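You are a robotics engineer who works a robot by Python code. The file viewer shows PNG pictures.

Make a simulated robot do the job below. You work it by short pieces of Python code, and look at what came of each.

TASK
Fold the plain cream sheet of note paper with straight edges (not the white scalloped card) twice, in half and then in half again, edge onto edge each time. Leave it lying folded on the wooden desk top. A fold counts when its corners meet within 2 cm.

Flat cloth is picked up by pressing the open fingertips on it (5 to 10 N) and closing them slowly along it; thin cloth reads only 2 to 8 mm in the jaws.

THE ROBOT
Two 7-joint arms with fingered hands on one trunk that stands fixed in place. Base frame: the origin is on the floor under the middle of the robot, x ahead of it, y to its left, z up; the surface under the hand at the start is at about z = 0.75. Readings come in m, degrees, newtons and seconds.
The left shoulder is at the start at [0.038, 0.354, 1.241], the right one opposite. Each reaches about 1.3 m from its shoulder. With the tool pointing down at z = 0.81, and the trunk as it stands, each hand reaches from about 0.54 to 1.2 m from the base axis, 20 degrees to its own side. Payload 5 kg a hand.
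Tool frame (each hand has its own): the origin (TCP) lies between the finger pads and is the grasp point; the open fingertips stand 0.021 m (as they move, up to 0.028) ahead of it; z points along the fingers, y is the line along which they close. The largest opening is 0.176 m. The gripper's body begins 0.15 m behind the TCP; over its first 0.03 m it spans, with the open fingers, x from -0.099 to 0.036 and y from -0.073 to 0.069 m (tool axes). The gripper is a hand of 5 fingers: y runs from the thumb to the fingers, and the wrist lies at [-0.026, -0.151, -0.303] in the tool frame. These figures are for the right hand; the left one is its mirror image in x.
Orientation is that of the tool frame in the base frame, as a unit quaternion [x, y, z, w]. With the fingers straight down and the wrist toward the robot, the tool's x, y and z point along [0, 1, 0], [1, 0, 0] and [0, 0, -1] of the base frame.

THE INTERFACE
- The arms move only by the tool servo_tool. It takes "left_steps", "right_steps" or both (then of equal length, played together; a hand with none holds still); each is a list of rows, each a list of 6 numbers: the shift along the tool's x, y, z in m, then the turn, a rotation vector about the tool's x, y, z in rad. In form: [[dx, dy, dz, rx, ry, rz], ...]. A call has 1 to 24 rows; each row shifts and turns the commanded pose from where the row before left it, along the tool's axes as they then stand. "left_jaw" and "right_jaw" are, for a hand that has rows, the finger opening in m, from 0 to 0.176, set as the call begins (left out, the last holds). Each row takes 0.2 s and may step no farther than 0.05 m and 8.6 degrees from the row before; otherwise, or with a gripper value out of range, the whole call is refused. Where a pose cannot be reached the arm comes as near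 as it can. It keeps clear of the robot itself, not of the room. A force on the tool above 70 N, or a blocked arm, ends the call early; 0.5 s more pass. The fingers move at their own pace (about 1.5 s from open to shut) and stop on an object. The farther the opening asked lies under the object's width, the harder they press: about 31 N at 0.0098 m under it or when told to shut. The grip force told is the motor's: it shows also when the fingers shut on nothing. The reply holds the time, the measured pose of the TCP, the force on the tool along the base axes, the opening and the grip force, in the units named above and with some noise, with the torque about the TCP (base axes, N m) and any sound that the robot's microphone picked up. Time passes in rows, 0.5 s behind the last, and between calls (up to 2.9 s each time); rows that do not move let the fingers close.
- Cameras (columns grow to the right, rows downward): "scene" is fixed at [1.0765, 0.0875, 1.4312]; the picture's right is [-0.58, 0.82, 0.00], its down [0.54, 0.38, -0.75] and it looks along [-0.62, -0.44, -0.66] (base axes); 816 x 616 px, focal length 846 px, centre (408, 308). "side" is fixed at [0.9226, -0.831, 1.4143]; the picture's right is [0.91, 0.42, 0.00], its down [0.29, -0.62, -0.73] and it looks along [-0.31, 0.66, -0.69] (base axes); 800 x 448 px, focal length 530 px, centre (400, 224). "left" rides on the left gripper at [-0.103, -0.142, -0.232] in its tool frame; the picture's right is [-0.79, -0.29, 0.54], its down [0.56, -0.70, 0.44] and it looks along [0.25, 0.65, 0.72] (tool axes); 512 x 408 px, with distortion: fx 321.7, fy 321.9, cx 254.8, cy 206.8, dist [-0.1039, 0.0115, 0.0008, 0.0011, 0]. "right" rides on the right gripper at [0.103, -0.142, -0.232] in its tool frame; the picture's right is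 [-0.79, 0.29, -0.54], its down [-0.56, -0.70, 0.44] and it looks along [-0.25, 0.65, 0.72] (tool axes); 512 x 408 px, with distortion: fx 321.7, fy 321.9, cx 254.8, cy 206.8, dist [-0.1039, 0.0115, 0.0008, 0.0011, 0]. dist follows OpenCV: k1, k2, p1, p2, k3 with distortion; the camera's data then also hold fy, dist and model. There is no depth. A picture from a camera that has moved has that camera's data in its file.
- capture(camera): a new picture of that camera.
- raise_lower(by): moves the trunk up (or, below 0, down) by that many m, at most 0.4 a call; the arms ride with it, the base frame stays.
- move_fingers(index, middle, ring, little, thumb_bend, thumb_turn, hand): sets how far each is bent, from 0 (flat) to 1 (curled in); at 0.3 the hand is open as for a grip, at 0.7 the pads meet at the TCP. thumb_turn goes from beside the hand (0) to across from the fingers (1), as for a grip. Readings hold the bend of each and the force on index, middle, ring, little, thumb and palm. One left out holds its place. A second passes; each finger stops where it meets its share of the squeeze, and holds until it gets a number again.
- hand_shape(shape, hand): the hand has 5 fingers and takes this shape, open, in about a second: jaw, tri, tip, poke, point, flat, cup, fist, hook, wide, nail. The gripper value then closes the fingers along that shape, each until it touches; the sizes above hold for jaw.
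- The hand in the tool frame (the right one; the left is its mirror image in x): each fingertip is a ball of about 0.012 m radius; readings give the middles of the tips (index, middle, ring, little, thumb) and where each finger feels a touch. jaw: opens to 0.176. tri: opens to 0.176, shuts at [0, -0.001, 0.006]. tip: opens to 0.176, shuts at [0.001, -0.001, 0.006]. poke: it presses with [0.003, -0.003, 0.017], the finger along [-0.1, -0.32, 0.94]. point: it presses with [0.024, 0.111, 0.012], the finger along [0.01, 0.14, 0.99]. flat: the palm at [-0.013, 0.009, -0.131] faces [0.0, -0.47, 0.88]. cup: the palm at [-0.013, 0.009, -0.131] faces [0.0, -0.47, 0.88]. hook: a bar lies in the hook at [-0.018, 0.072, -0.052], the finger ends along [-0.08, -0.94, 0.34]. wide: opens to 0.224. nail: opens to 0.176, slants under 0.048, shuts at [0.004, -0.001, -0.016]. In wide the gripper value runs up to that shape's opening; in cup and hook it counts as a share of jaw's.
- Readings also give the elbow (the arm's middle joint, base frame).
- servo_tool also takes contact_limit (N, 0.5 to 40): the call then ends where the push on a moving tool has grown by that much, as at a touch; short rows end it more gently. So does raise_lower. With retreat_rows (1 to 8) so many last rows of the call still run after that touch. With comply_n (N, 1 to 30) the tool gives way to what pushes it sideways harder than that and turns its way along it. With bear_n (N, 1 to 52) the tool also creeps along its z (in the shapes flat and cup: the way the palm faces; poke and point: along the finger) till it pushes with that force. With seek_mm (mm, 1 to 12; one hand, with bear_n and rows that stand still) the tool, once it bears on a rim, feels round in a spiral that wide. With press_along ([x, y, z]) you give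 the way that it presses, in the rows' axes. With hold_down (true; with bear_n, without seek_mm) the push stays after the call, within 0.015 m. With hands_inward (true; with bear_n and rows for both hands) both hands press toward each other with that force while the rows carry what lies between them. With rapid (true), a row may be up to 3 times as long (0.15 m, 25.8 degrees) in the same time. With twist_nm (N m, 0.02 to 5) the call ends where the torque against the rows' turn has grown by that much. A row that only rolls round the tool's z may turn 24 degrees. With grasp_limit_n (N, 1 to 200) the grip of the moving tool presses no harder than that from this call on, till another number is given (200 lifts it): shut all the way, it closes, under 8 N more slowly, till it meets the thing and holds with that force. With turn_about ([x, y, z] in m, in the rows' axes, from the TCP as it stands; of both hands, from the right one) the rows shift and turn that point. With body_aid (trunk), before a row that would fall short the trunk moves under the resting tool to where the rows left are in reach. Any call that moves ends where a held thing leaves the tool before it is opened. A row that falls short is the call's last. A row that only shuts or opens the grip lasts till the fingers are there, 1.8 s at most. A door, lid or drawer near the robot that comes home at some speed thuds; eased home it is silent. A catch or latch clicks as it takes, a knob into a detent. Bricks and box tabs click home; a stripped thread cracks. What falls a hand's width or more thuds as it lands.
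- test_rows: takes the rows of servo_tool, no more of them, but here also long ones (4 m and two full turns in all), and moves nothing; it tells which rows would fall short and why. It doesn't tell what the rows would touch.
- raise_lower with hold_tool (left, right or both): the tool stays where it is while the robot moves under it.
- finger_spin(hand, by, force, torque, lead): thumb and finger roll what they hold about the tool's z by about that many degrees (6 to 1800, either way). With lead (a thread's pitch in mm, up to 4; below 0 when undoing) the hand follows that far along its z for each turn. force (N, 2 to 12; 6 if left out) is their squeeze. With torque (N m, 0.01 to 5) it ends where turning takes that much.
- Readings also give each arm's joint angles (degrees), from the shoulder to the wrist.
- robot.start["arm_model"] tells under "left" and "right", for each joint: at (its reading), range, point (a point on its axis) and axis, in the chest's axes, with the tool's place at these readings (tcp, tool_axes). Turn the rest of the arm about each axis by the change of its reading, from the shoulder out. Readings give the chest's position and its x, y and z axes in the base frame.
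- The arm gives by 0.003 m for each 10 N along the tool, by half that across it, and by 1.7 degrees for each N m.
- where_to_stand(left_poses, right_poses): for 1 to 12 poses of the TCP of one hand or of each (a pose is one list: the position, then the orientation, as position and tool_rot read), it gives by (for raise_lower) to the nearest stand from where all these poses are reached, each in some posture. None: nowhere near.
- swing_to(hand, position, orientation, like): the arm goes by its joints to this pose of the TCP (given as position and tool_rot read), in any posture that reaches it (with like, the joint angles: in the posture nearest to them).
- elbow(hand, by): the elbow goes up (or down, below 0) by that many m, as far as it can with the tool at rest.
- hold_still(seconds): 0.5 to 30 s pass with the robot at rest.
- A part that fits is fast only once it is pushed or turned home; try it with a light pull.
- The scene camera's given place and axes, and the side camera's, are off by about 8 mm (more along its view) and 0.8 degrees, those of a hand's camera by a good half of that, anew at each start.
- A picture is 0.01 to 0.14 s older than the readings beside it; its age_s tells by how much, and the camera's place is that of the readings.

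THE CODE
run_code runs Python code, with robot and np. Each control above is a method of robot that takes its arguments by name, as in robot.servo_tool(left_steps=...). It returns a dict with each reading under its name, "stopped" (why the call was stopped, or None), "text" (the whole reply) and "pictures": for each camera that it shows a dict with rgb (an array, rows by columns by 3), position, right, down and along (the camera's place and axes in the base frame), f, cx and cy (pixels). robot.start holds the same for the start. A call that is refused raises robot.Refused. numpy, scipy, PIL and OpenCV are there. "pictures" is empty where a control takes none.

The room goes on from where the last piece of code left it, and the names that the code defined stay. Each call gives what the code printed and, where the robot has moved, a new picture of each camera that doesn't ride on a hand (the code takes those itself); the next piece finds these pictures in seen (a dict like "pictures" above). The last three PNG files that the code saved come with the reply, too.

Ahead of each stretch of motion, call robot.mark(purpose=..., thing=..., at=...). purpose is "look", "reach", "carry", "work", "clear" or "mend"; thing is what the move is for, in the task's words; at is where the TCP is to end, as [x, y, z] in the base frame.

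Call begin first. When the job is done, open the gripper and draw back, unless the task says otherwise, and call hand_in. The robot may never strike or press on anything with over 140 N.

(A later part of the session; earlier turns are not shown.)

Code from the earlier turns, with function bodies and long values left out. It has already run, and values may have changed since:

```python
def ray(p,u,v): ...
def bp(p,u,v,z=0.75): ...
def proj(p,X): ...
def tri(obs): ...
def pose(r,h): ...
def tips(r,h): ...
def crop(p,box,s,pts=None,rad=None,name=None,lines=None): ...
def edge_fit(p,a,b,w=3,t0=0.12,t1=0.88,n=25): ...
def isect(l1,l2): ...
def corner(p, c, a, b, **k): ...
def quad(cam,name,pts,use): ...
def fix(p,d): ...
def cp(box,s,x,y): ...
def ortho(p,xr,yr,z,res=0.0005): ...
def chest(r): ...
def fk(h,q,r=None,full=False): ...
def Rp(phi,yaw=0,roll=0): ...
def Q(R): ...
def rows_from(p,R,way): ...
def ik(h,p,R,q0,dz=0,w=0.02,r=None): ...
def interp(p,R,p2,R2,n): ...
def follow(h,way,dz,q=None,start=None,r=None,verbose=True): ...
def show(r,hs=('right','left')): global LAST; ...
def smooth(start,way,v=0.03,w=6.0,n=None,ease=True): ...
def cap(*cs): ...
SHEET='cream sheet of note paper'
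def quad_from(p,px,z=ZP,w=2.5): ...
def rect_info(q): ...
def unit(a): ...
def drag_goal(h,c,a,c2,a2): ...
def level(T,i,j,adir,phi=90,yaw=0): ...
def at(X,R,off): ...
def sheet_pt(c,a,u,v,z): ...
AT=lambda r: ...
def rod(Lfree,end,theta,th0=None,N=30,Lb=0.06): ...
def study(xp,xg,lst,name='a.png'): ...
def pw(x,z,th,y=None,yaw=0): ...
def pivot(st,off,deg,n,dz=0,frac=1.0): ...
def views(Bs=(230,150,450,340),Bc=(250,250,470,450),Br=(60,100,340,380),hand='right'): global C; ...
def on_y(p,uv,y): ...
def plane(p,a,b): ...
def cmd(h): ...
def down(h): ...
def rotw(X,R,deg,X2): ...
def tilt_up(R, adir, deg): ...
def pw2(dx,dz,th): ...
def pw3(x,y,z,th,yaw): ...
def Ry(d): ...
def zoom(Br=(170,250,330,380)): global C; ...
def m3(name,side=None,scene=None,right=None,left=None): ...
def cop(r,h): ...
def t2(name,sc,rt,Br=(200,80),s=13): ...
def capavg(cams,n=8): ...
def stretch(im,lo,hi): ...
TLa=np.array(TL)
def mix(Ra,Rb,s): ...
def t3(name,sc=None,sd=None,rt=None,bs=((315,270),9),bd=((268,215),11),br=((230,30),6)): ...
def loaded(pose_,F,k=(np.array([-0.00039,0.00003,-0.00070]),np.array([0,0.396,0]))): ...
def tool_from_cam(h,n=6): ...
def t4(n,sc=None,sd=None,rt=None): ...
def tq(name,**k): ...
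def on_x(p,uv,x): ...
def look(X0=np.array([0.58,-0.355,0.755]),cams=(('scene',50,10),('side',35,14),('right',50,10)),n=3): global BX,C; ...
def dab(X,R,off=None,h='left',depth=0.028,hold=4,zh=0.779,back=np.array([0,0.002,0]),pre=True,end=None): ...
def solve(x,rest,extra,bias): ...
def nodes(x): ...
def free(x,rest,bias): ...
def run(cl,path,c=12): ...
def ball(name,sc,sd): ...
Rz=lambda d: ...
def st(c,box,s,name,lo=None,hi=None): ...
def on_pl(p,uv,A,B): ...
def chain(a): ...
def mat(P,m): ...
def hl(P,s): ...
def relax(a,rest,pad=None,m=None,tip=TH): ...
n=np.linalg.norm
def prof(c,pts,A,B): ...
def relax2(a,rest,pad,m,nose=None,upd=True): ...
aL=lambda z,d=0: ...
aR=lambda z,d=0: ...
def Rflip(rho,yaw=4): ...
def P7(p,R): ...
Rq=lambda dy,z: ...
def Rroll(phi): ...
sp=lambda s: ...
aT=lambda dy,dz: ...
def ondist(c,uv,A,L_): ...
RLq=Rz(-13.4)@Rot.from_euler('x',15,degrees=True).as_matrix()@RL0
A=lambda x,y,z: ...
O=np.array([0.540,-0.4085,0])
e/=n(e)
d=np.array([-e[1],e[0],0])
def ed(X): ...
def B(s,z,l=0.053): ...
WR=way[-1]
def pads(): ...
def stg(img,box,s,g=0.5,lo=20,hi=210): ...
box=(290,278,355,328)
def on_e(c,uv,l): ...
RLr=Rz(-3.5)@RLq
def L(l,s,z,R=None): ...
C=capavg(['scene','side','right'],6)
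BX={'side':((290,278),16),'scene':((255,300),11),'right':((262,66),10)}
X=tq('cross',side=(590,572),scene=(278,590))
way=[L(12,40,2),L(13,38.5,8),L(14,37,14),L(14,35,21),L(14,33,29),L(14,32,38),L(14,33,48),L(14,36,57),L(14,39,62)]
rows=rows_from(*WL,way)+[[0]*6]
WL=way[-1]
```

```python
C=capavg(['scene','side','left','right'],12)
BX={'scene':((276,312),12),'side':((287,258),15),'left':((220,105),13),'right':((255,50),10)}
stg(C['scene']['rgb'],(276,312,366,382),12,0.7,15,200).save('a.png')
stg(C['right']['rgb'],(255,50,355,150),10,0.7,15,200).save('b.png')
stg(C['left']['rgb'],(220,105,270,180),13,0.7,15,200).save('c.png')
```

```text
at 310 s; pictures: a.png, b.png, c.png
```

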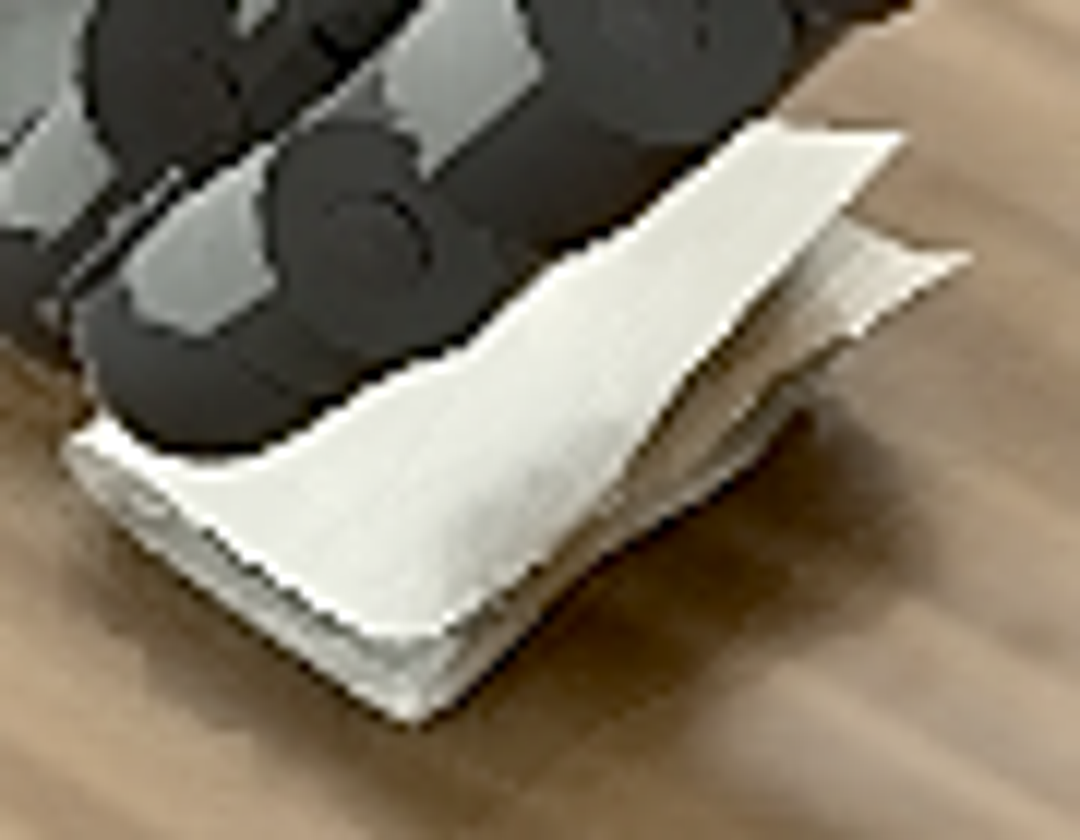

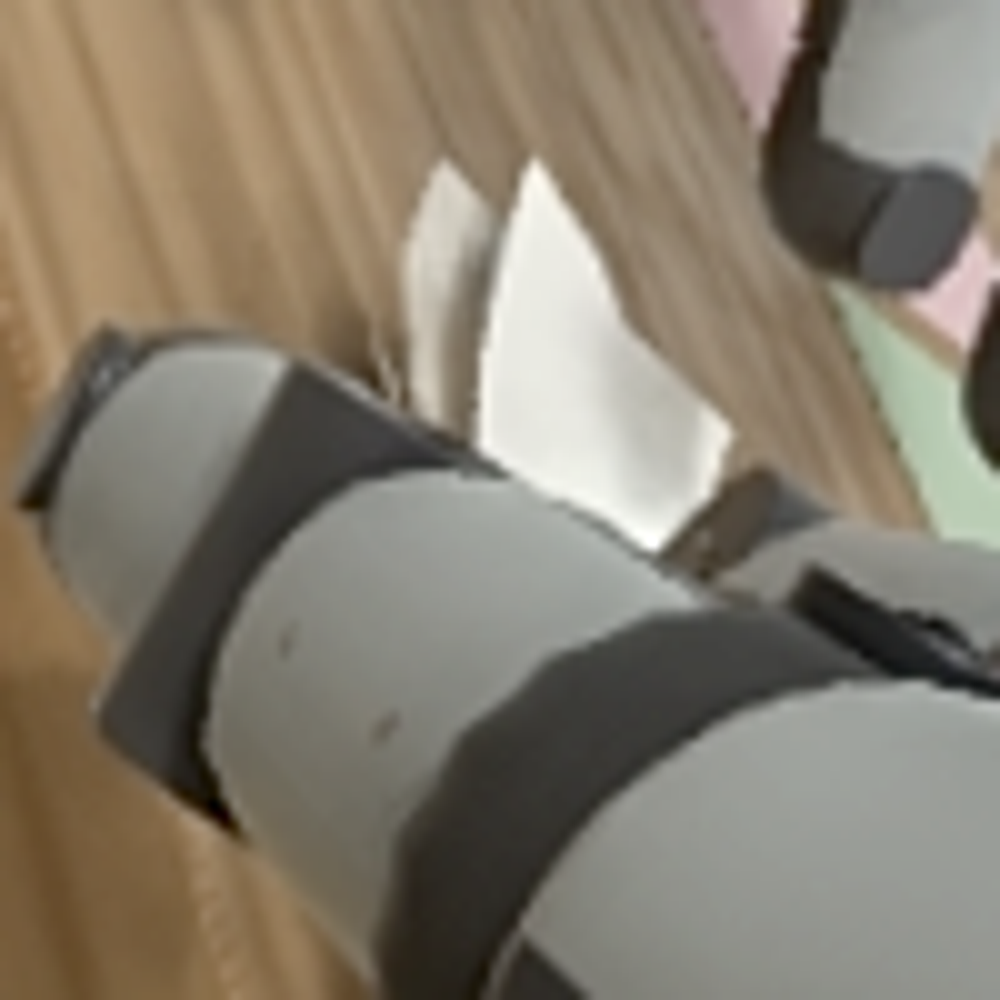

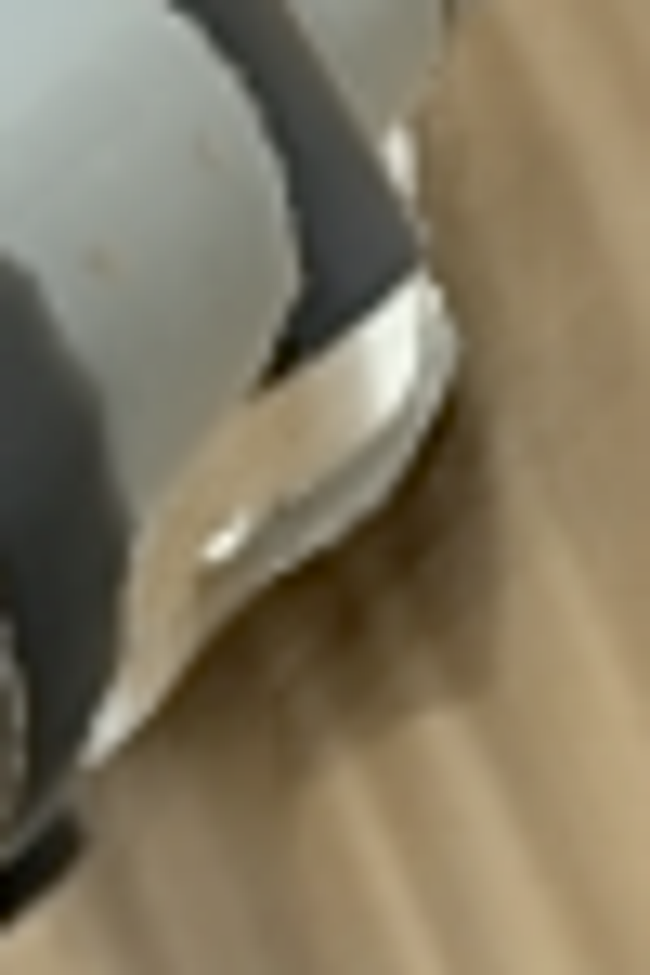

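```python
BX['side']=((287,253),14)
c1=tq('c1',scene=(912,133),right=(535,152));print(ed(c1))
c2=tq('c2',scene=(975,256),right=(445,155));print(ed(c2))
eL=tq('eL',scene=(420,640),right=(738,432),side=(832,408));print(ed(eL))
eL=tq('eL',scene=(420,640),side=(832,408));print(ed(eL))
eF=tq('eF',scene=(415,722),side=(783,560));print(ed(eF))
cr=tq('cross',scene=(62,452),side=(540,815));print(ed(cr))
for z in (0.751,0.754,0.758,0.762):
    print(z,'scene low',ed(bp(C['scene'],*cp(*BX['scene'],805,405),z)),'right low',ed(bp(C['right'],*cp(*BX['right'],372,340),z)),'left low',ed(bp(C['left'],*cp(*BX['left'],458,345),z)),'left up',ed(bp(C['left'],*cp(*BX['left'],425,272),z)),'nose open',ed(bp(C['side'],*cp(*BX['side'],80,522),z)))
for nm,X in (('c1',c1),('c2',c2),('eL',eL),('eF',eF)):
    print(nm,((proj(C['left'],X)[0]+.5-np.array(BX['left'][0]))*13).round())
print('c1-c2',n(c1-c2),'eL-eF',n(eL-eF))
```

```text
c1 [ 0.5484 -0.3593  0.7864] [0.0006 0.0006]
[-6.8 49.4 36.4]
c2 [ 0.5497 -0.351   0.7761] [0.0008 0.0008]
[-8.1 57.8 26.1]
eL [ 0.616  -0.3629  0.7729] [0.0015 0.0013 0.0005]
[58.7 66.4 22.9]
eL [ 0.6165 -0.3637  0.7732] [0.0008 0.0008]
[59.4 65.8 23.2]
eF [ 0.6117 -0.3709  0.753 ] [0.0001 0.0001]
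[57.  57.5  3. ]
cross [ 0.6078 -0.4172  0.7586] [0.0001 0.0001]
[67.3 12.1  8.6]
0.751 scene low [ 3.3 42.4  1. ] right low [ 9.2 63.8  1. ] left low [-0.4 36.   1. ] left up [ 2.1 26.6  1. ] nose open [-8.2  8.3  1. ]
0.754 scene low [ 4.9 45.   4. ] right low [ 4.4 56.9  4. ] left low [-2.8 38.2  4. ] left up [-0.3 28.9  4. ] nose open [-5.9  7.   4. ]
0.758 scene low [ 7.  48.5  8. ] right low [-2.1 47.6  8. ] left low [-5.9 41.1  8. ] left up [-3.5 31.9  8. ] nose open [-2.9  5.2  8. ]
0.762 scene low [ 9.2 52.  12. ] right low [-8.6 38.4 12. ] left low [-9.1 44.  12. ] left up [-6.7 35.  12. ] nose open [ 0.1  3.5 12. ]
c1 [258. 331.]
c2 [364. 440.]
eL [-91. 818.]
eF [ 68. 776.]
c1-c2 0.013348267953264523 eL-eF 0.021950860201077706
at 310 s; pictures: none, as the robot has not moved
```

```python
Ra=Rz(9)@RLr
def P2(l,s,z,R):  # piece frame -> left index pose
    a=np.radians(10.5);return L(-1.5+l*np.cos(a)-s*np.sin(a),-0.8+l*np.sin(a)+s*np.cos(a),z,R)
way=smooth(WL,[P2(13,37,47,Ra)],n=4)+[P2(13,37,40,Ra),P2(13,38.5,33,Ra),P2(13,40,26,Ra),P2(13,41.3,19,Ra),P2(13,42.2,13,Ra),P2(12.2,43.6,7,Ra),P2(11.3,45.3,1,Ra),P2(10.5,46.5,-3,Ra)]
w2=smooth(way[-1],[L(3.3,42.8,-3,Rz(-0.5)@RLr)],n=6)
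way+=w2
rl=rows_from(*WL,way)+[[0]*6]*2
wr=[(WR[0]+np.array([0,0,-0.010*min(1,(i+1)/8)]),WR[1]) for i in range(len(way))]
rr=rows_from(*WR,wr)+[[0]*6]*2
print(len(rl),robot.test_rows(left_steps=rl,right_steps=rr)['text'])
robot.mark(purpose='mend',thing=SHEET,at=[float(v) for v in way[-1][0]])
r=show(robot.servo_tool(left_steps=rl,right_steps=rr));WL=way[-1];WR=wr[-1]
pads()
C=capavg(['scene','side','right'],6)
box=(285,272,355,327)
BX={'side':((285,272),15),'scene':((255,300),11),'right':((262,66),10)}
def pics():
    stg(C['side']['rgb'],box,15,0.7).save('a.png')
    stg(C['scene']['rgb'],(255,300,345,390),11,0.7).save('b.png')
    stg(C['right']['rgb'],(262,66,362,166),10,0.7).save('c.png')
pics()
```

```text
20 every row is in reach
left fingertips at the last pose, as now bent (base frame): [[0.558, -0.369, 0.747], [0.599, -0.383, 0.746], [0.632, -0.368, 0.768], [0.659, -0.328, 0.802], [0.491, -0.312, 0.782]]
right fingertips at the last pose, as now bent (base frame): [[0.544, -0.422, 0.738], [0.587, -0.434, 0.739], [0.605, -0.47, 0.752], [0.605, -0.522, 0.78], [0.456, -0.44, 0.763]]
t 314.3 stopped None
right [ 0.4644 -0.5652  0.7019] z [ 0.229 -0.034 -0.973] y [0.64  0.758 0.124] F [0.0, 3.6, 14.4] w 0.1683 g 0.0 ff [9.0, 5.2, 0.1, 0.1, 0.0, 0.0]
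   tips [[0.5476, -0.4229, 0.7607], [0.5894, -0.4351, 0.7613], [0.6073, -0.4715, 0.7753], [0.6057, -0.5247, 0.7994], [0.4571, -0.4407, 0.7798]] bend [0.0, 0.0, 0.0, 0.0, 0.7, 0.0] q [-30.1, 37.7, 13.2, 106.8, 75.5, -47.0, -70.1]
left [ 0.5704 -0.1981  0.7503] z [ 0.273  0.162 -0.948] y [ 0.108 -0.985 -0.137] F [0.4, 2.6, 10.3] w 0.1679 g 0.1 ff [0.0, 0.0, 0.0, 0.0, 0.0, 0.0]
   tips [[0.5575, -0.3722, 0.7622], [0.5979, -0.3844, 0.7611], [0.632, -0.3689, 0.7828], [0.6595, -0.3272, 0.8149], [0.4909, -0.3136, 0.7941]] bend [0.0, 0.0, 0.0, 0.02, 0.7, 0.0] q [55.5, 4.3, -94.5, 87.8, 35.7, -54.4, 4.2]
["left joints allow a turn about the tool's z of: [70.0, -100.0]", "right joints allow a turn about the tool's z of: [70.0, -230.0]"]
left [[5.7, 39.9, 12.2], [47.9, 40.4, 11.1]] Fd 2.6
right [[11.6, -11.5, 10.7], [55.1, -10.5, 11.3]] Fd 3.4
at 314 s; pictures: scene, side, a.png, b.png, c.png
```

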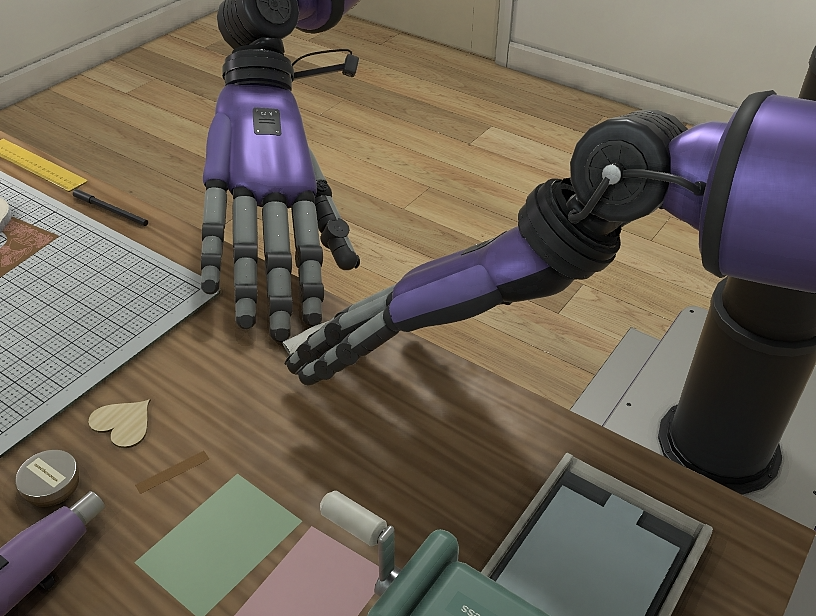

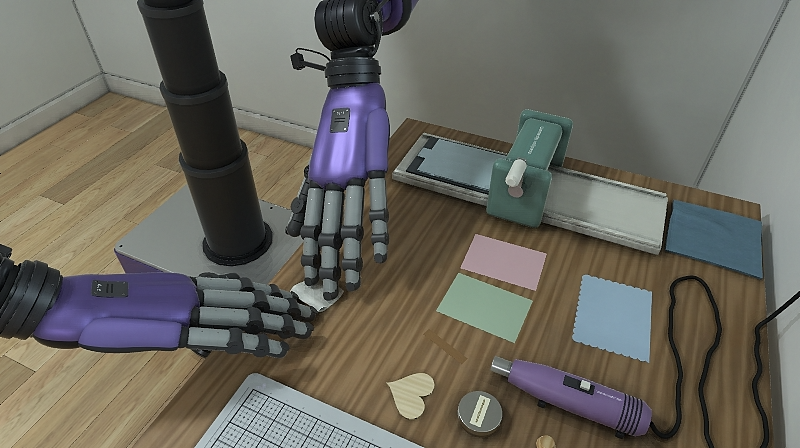

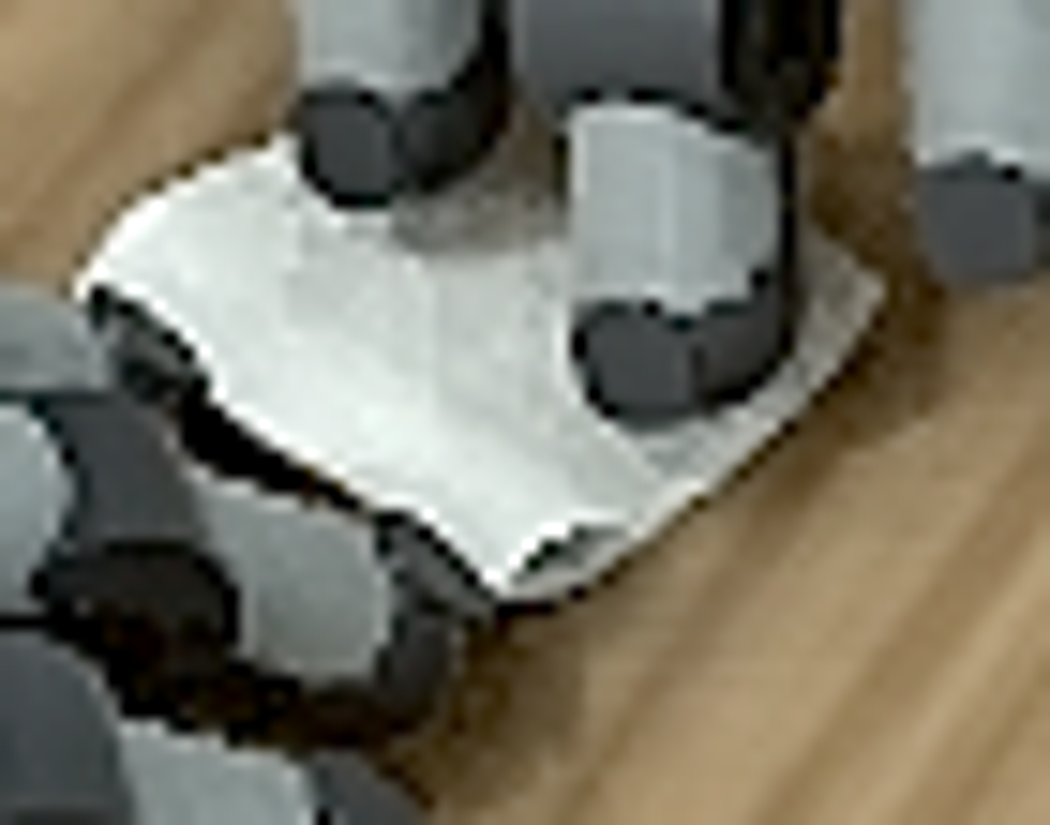

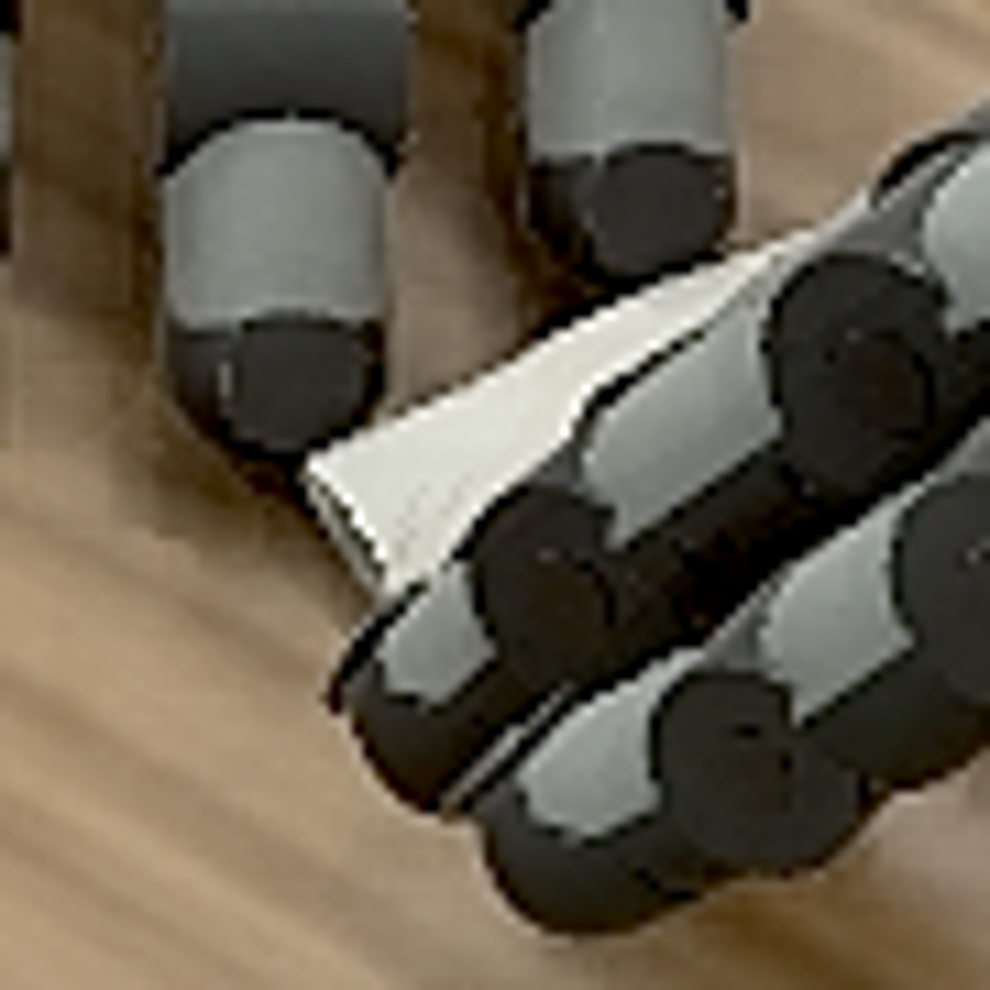

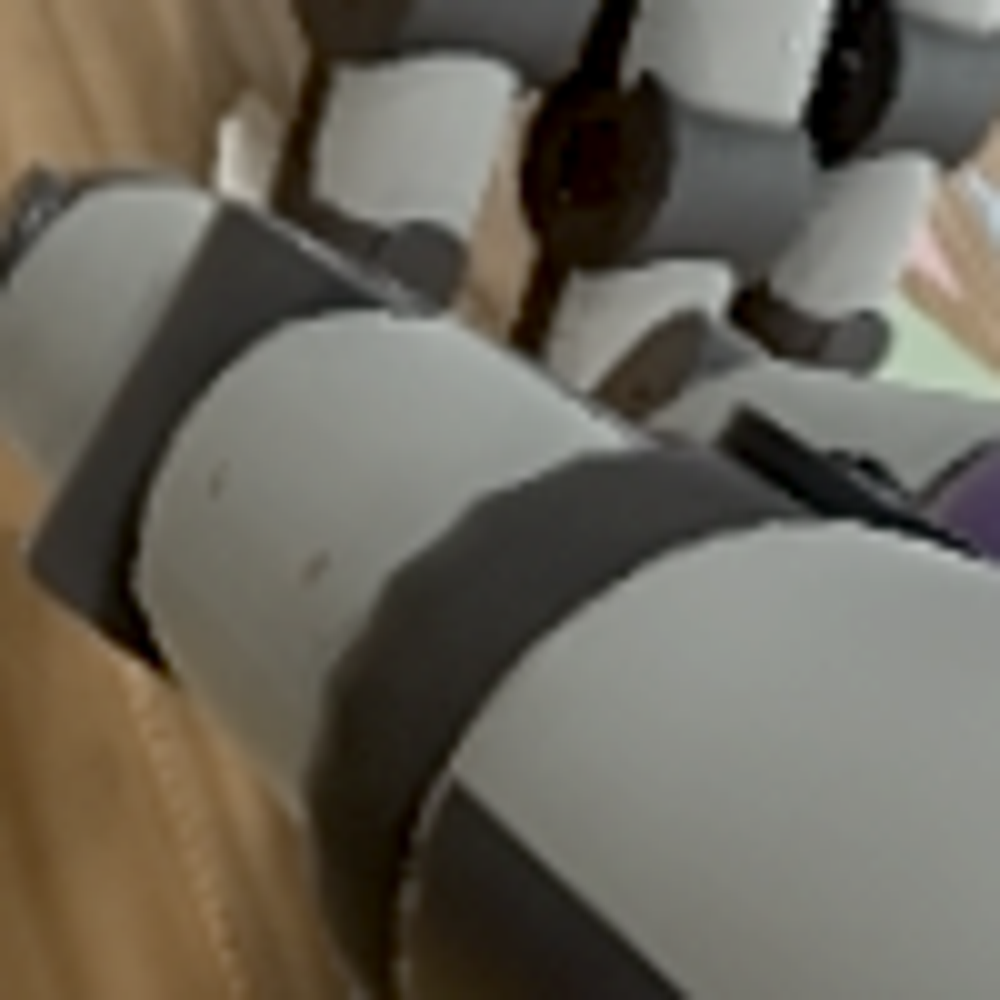

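```python
cr=tq('cross',side=(497,595),scene=(303,465));print(ed(cr))
for z in (0.754,0.757,0.76,0.763):
    print(z,'nose side',[ed(bp(C['side'],*cp(*BX['side'],*uv),z)).tolist() for uv in [(75,288),(215,408),(350,500)]],'scene',[ed(bp(C['scene'],*cp(*BX['scene'],*uv),z)).tolist() for uv in [(560,335),(800,230)]])
print('eL',[ed(bp(C['side'],*cp(*BX['side'],885,290),z)).tolist() for z in (0.752,0.755,0.758)])
l0=ed(cr)[0]/1000
print('crease side profile top',[ed(on_e(C['side'],cp(*BX['side'],*uv),l0)).tolist() for uv in [(497,595),(530,548),(575,520),(625,522),(700,480),(885,290)]])
print('crease side profile bottom',[ed(on_e(C['side'],cp(*BX['side'],*uv),l0)).tolist() for uv in [(560,595),(600,570),(700,495),(790,420)]])
print('open side',[ed(on_e(C['side'],cp(*BX['side'],*uv),l0-0.067)).tolist() for uv in [(75,288),(125,212),(200,170),(285,135)]])
```

```text
cross [ 0.5984 -0.4233  0.7596] [0.0001 0.0001]
[60.1  3.5  9.6]
0.754 nose side [[-7.7, 2.9, 4.0], [15.9, 2.3, 4.0], [35.7, 3.9, 4.0]] scene [[25.5, -2.5, 4.0], [-4.0, -1.0, 4.0]]
0.757 nose side [[-5.4, 1.6, 7.0], [18.1, 1.0, 7.0], [37.8, 2.6, 7.0]] scene [[27.0, 0.4, 7.0], [-2.4, 1.8, 7.0]]
0.76 nose side [[-3.1, 0.3, 10.0], [20.2, -0.3, 10.0], [39.9, 1.3, 10.0]] scene [[28.6, 3.2, 10.0], [-0.7, 4.7, 10.0]]
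0.763 nose side [[-0.9, -1.0, 13.0], [22.4, -1.5, 13.0], [41.9, -0.0, 13.0]] scene [[30.1, 6.1, 13.0], [0.9, 7.5, 13.0]]
eL [[55.3, 61.5, 2.0], [57.3, 60.0, 5.0], [59.2, 58.4, 8.0]]
crease side profile top [[60.1, 3.4, 9.7], [60.1, 8.3, 12.8], [60.1, 14.3, 11.7], [60.1, 20.4, 5.5], [60.1, 30.5, 2.9], [60.1, 57.7, 9.3]]
crease side profile bottom [[60.1, 11.0, 2.4], [60.1, 16.4, 1.4], [60.1, 30.3, 0.6], [60.1, 43.1, 1.1]]
open side [[-6.9, 2.4, 5.0], [-6.9, 10.2, 10.6], [-6.9, 20.2, 8.7], [-6.9, 31.4, 4.8]]
at 314 s; pictures: none, as the robot has not moved
```

```python
WL0=WL;prevC=C
way=[(WL0[0]-d*s,WL0[1]) for s in (0.002,0.004,0.006,0.008,0.010)]
robot.mark(purpose='mend',thing=SHEET,at=[float(v) for v in way[-1][0]])
r=show(robot.servo_tool(left_steps=rows_from(*WL,way)+[[0]*6]*2));WL=way[-1]
pads()
C=capavg(['scene','side','right'],6);pics()
```

```text
t 316.2 stopped None
right [ 0.4636 -0.5672  0.7004] z [ 0.227 -0.034 -0.973] y [0.64  0.758 0.123] F [-2.2, -1.2, 13.8] w 0.1683 g 0.1 ff [7.6, 3.7, 0.0, 0.0, 0.1, 0.0]
   tips [[0.5464, -0.4255, 0.759], [0.5889, -0.4369, 0.7603], [0.6066, -0.4735, 0.7736], [0.6051, -0.5268, 0.7976], [0.4565, -0.4427, 0.7784]] bend [0.0, 0.0, 0.0, 0.0, 0.7, 0.0] q [-30.2, 37.6, 13.4, 106.7, 75.7, -46.8, -70.2]
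left [ 0.5677 -0.2046  0.7513] z [ 0.273  0.161 -0.948] y [ 0.112 -0.985 -0.135] F [0.9, 6.1, 9.6] w 0.1679 g 0.1 ff [0.0, 0.0, 0.1, 0.0, 0.0, 0.1]
   tips [[0.5552, -0.3778, 0.763], [0.5964, -0.3914, 0.7642], [0.63, -0.3751, 0.7843], [0.6573, -0.3332, 0.8162], [0.4886, -0.3203, 0.7953]] bend [0.01, 0.0, 0.0, 0.02, 0.7, 0.0] q [55.3, 3.5, -94.5, 87.3, 35.3, -54.7, 4.4]
["left joints allow a turn about the tool's z of: [70.0, -100.0]"]
left [[5.2, 33.9, 13.0], [48.7, 33.3, 14.2]] Fd 6.1
right [[11.2, -14.2, 9.0], [55.2, -12.3, 10.3]] Fd -1.8
at 316 s; pictures: scene, side, a.png, b.png, c.png
```

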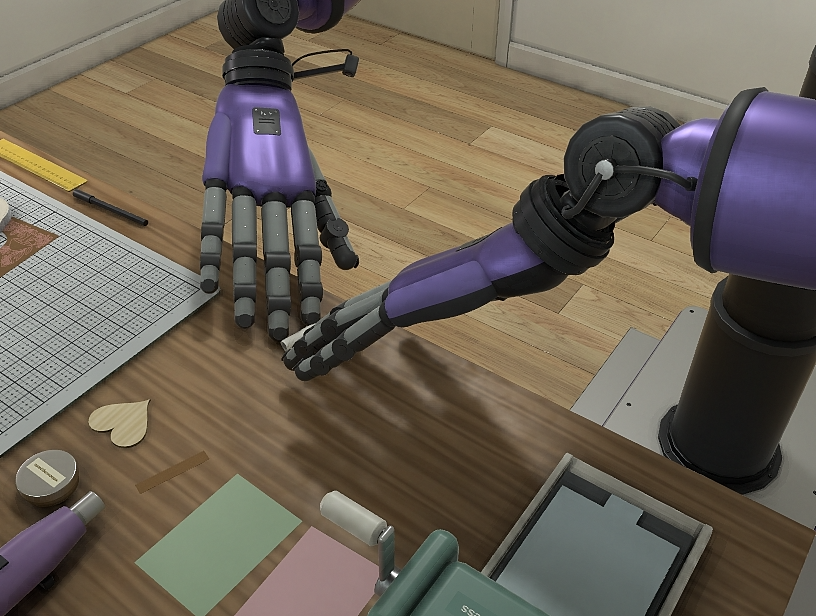

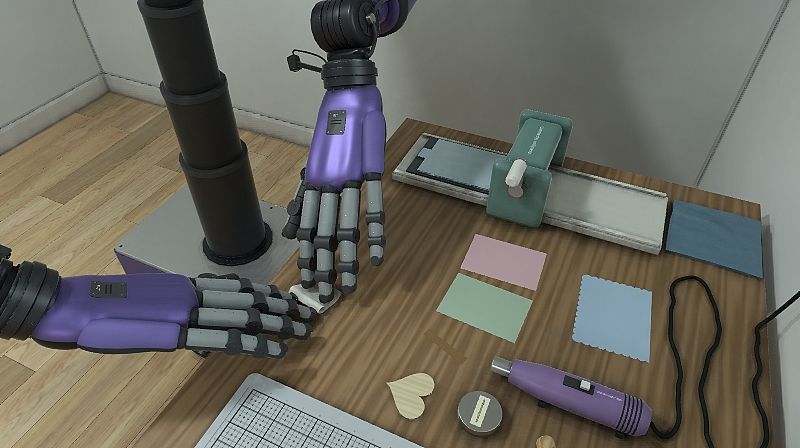

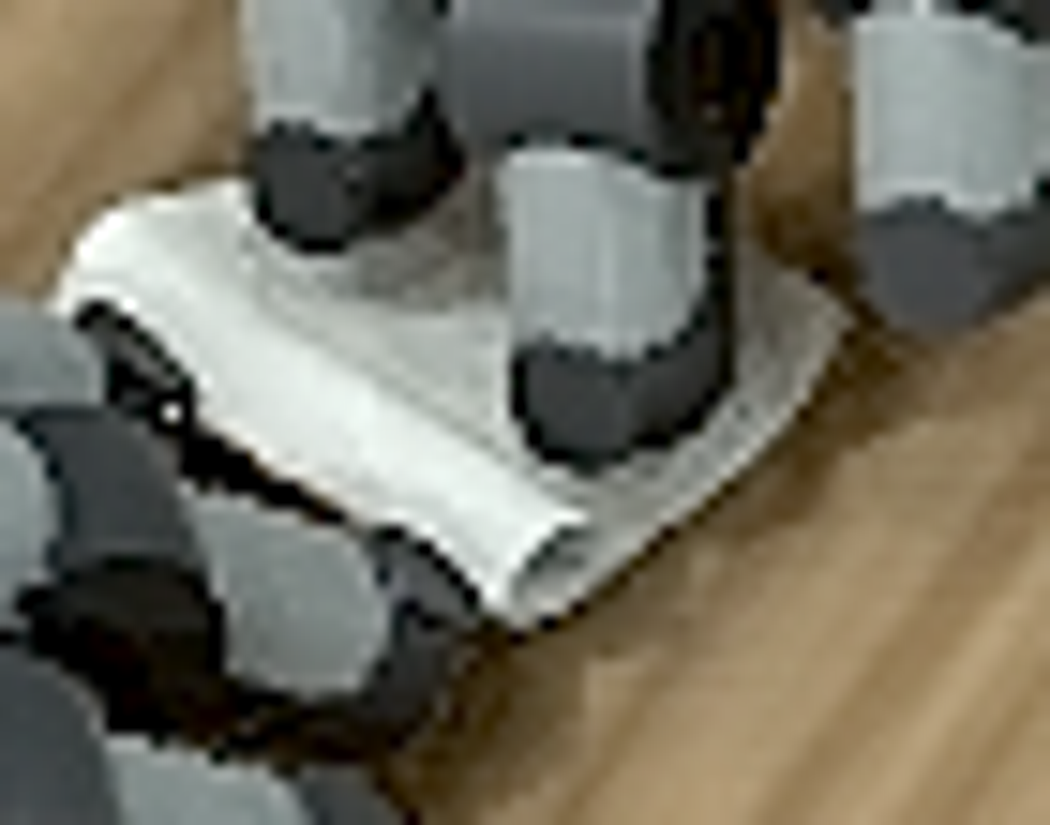

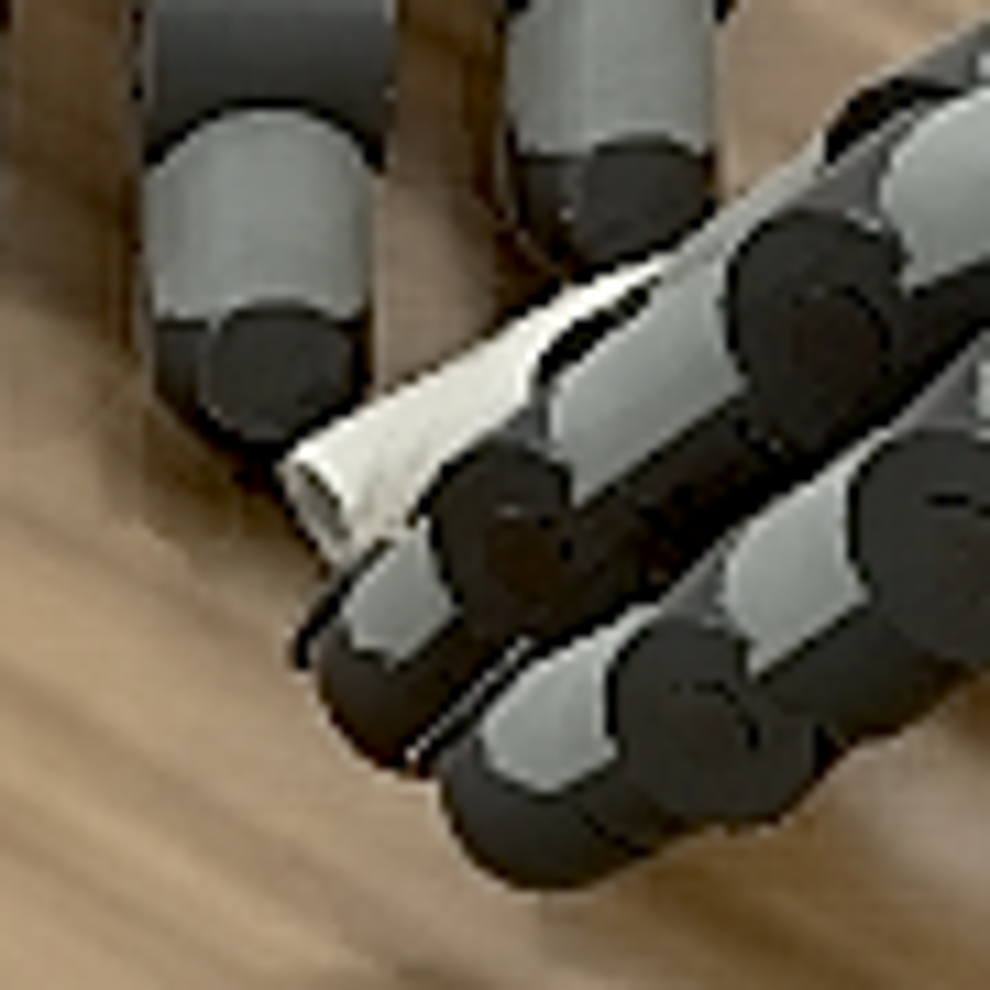

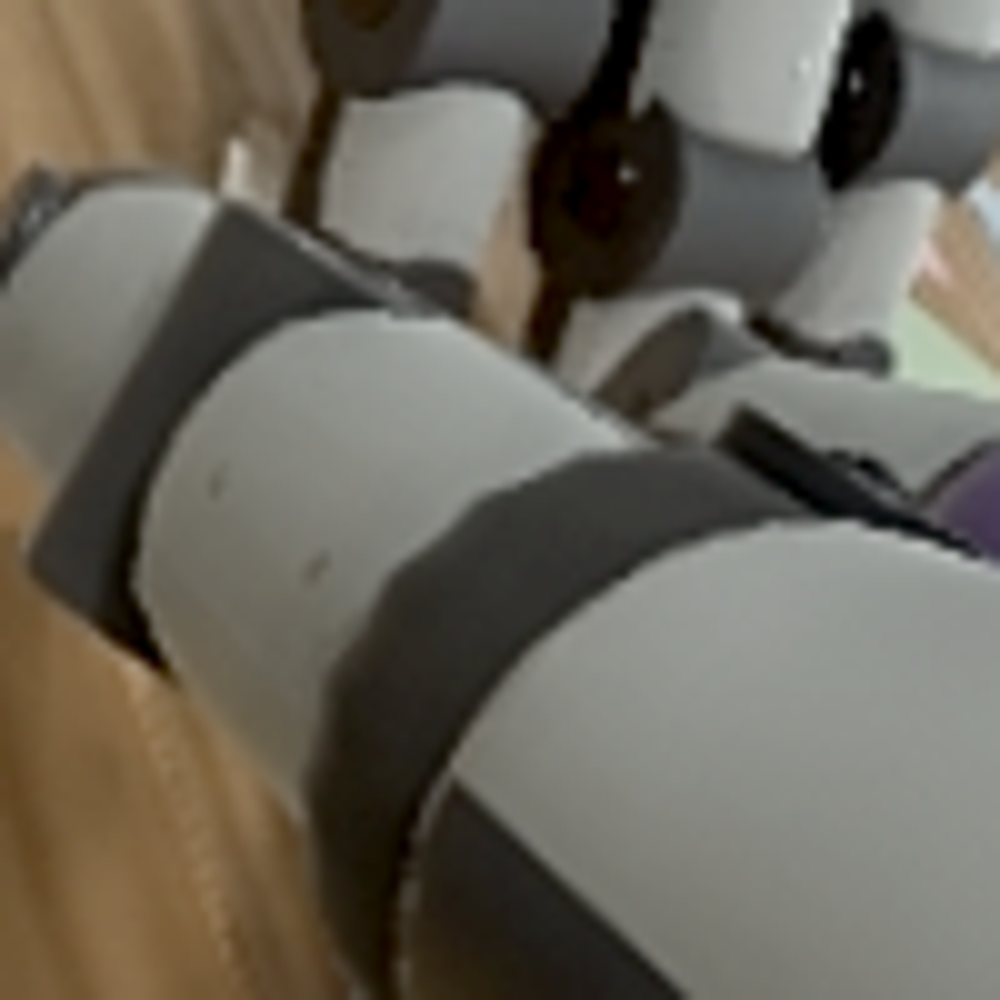

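```python
cr=tq('cross',side=(495,610),scene=(283,465));print(ed(cr))
l0=0.060
print('top',[ed(on_e(C['side'],cp(*BX['side'],*uv),l0)).tolist() for uv in [(497,610),(520,565),(555,527),(590,520),(600,545),(650,520),(750,440),(850,320)]])
print('bottom',[ed(on_e(C['side'],cp(*BX['side'],*uv),l0)).tolist() for uv in [(520,625),(560,612),(600,583),(700,505),(790,420)]])
print('top scene',[ed(on_e(C['scene'],cp(*BX['scene'],*uv),l0)).tolist() for uv in [(283,470),(300,462),(325,485),(350,530),(340,550),(305,520)]])
print('open side',[ed(on_e(C['side'],cp(*BX['side'],*uv),l0-0.067)).tolist() for uv in [(55,300),(75,245),(120,200),(180,190),(240,180)]])
print('eL',[ed(bp(C['side'],*cp(*BX['side'],853,320),z)).tolist() for z in (0.752,0.755,0.758)])
```

```text
cross [ 0.5994 -0.4251  0.7595] [0.0003 0.0003]
[61.6  2.1  9.5]
top [[60.0, 3.2, 7.4], [60.0, 6.9, 11.3], [60.0, 11.8, 12.8], [60.0, 16.2, 9.8], [60.0, 16.9, 4.9], [60.0, 23.6, 2.7], [60.0, 37.7, 2.8], [60.0, 52.7, 8.9]]
bottom [[60.0, 5.6, 2.5], [60.0, 10.7, -0.3], [60.0, 16.2, -0.7], [60.0, 30.2, -1.0], [60.0, 43.2, 1.0]]
top scene [[60.0, -1.9, 4.4], [60.0, 2.4, 8.9], [60.0, 7.5, 9.6], [60.0, 12.0, 6.5], [60.0, 9.1, 1.3], [60.0, 1.8, -0.1]]
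open side [[-7.0, -0.2, 5.3], [-7.0, 3.6, 11.0], [-7.0, 10.0, 12.7], [-7.0, 17.4, 7.8], [-7.0, 24.9, 2.9]]
eL [[55.7, 56.4, 2.0], [57.7, 54.9, 5.0], [59.7, 53.3, 8.0]]
at 316 s; pictures: none, as the robot has not moved
```

```python
prevC=C
way=[(WL0[0]-d*s,WL0[1]) for s in (0.0118,0.0136,0.0154,0.017)]
robot.mark(purpose='mend',thing=SHEET,at=[float(v) for v in way[-1][0]])
r=show(robot.servo_tool(left_steps=rows_from(*WL,way)+[[0]*6]*2));WL=way[-1]
pads()
C=capavg(['scene','side','right'],6);pics()
```

```text
t 317.6 stopped None
right [ 0.4622 -0.5681  0.7008] z [ 0.228 -0.031 -0.973] y [0.643 0.755 0.127] F [-2.4, -2.0, 13.9] w 0.0002 g 0.1 ff [8.5, 3.6, 0.0, 0.0, 0.0, 0.1]
   tips [[0.545, -0.4258, 0.7599], [0.5858, -0.4386, 0.7611], [0.6054, -0.4753, 0.7747], [0.6037, -0.5286, 0.7984], [0.4554, -0.4439, 0.7793]] bend [0.0, 0.0, 0.0, 0.0, 0.7, 0.0] q [-30.3, 37.6, 13.4, 106.6, 75.9, -46.9, -70.3]
left [ 0.5655 -0.2121  0.7488] z [ 0.272  0.16  -0.949] y [ 0.108 -0.985 -0.136] F [0.8, 9.1, 10.5] w 0.1679 g 0.0 ff [0.0, 0.0, 0.0, 0.1, 0.0, 0.1]
   tips [[0.5514, -0.3858, 0.761], [0.5951, -0.3977, 0.762], [0.6272, -0.3829, 0.7815], [0.6548, -0.3411, 0.8135], [0.486, -0.3275, 0.793]] bend [0.0, 0.0, 0.0, 0.02, 0.7, 0.0] q [55.2, 2.8, -94.5, 86.6, 35.5, -54.7, 4.3]
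["left joints allow a turn about the tool's z of: [70.0, -100.0]"]
left [[4.0, 25.1, 11.0], [49.3, 26.9, 12.0]] Fd 8.9
right [[10.0, -15.0, 9.9], [52.7, -14.9, 11.1]] Fd -2.6
at 318 s; pictures: scene, side, a.png, b.png, c.png
```

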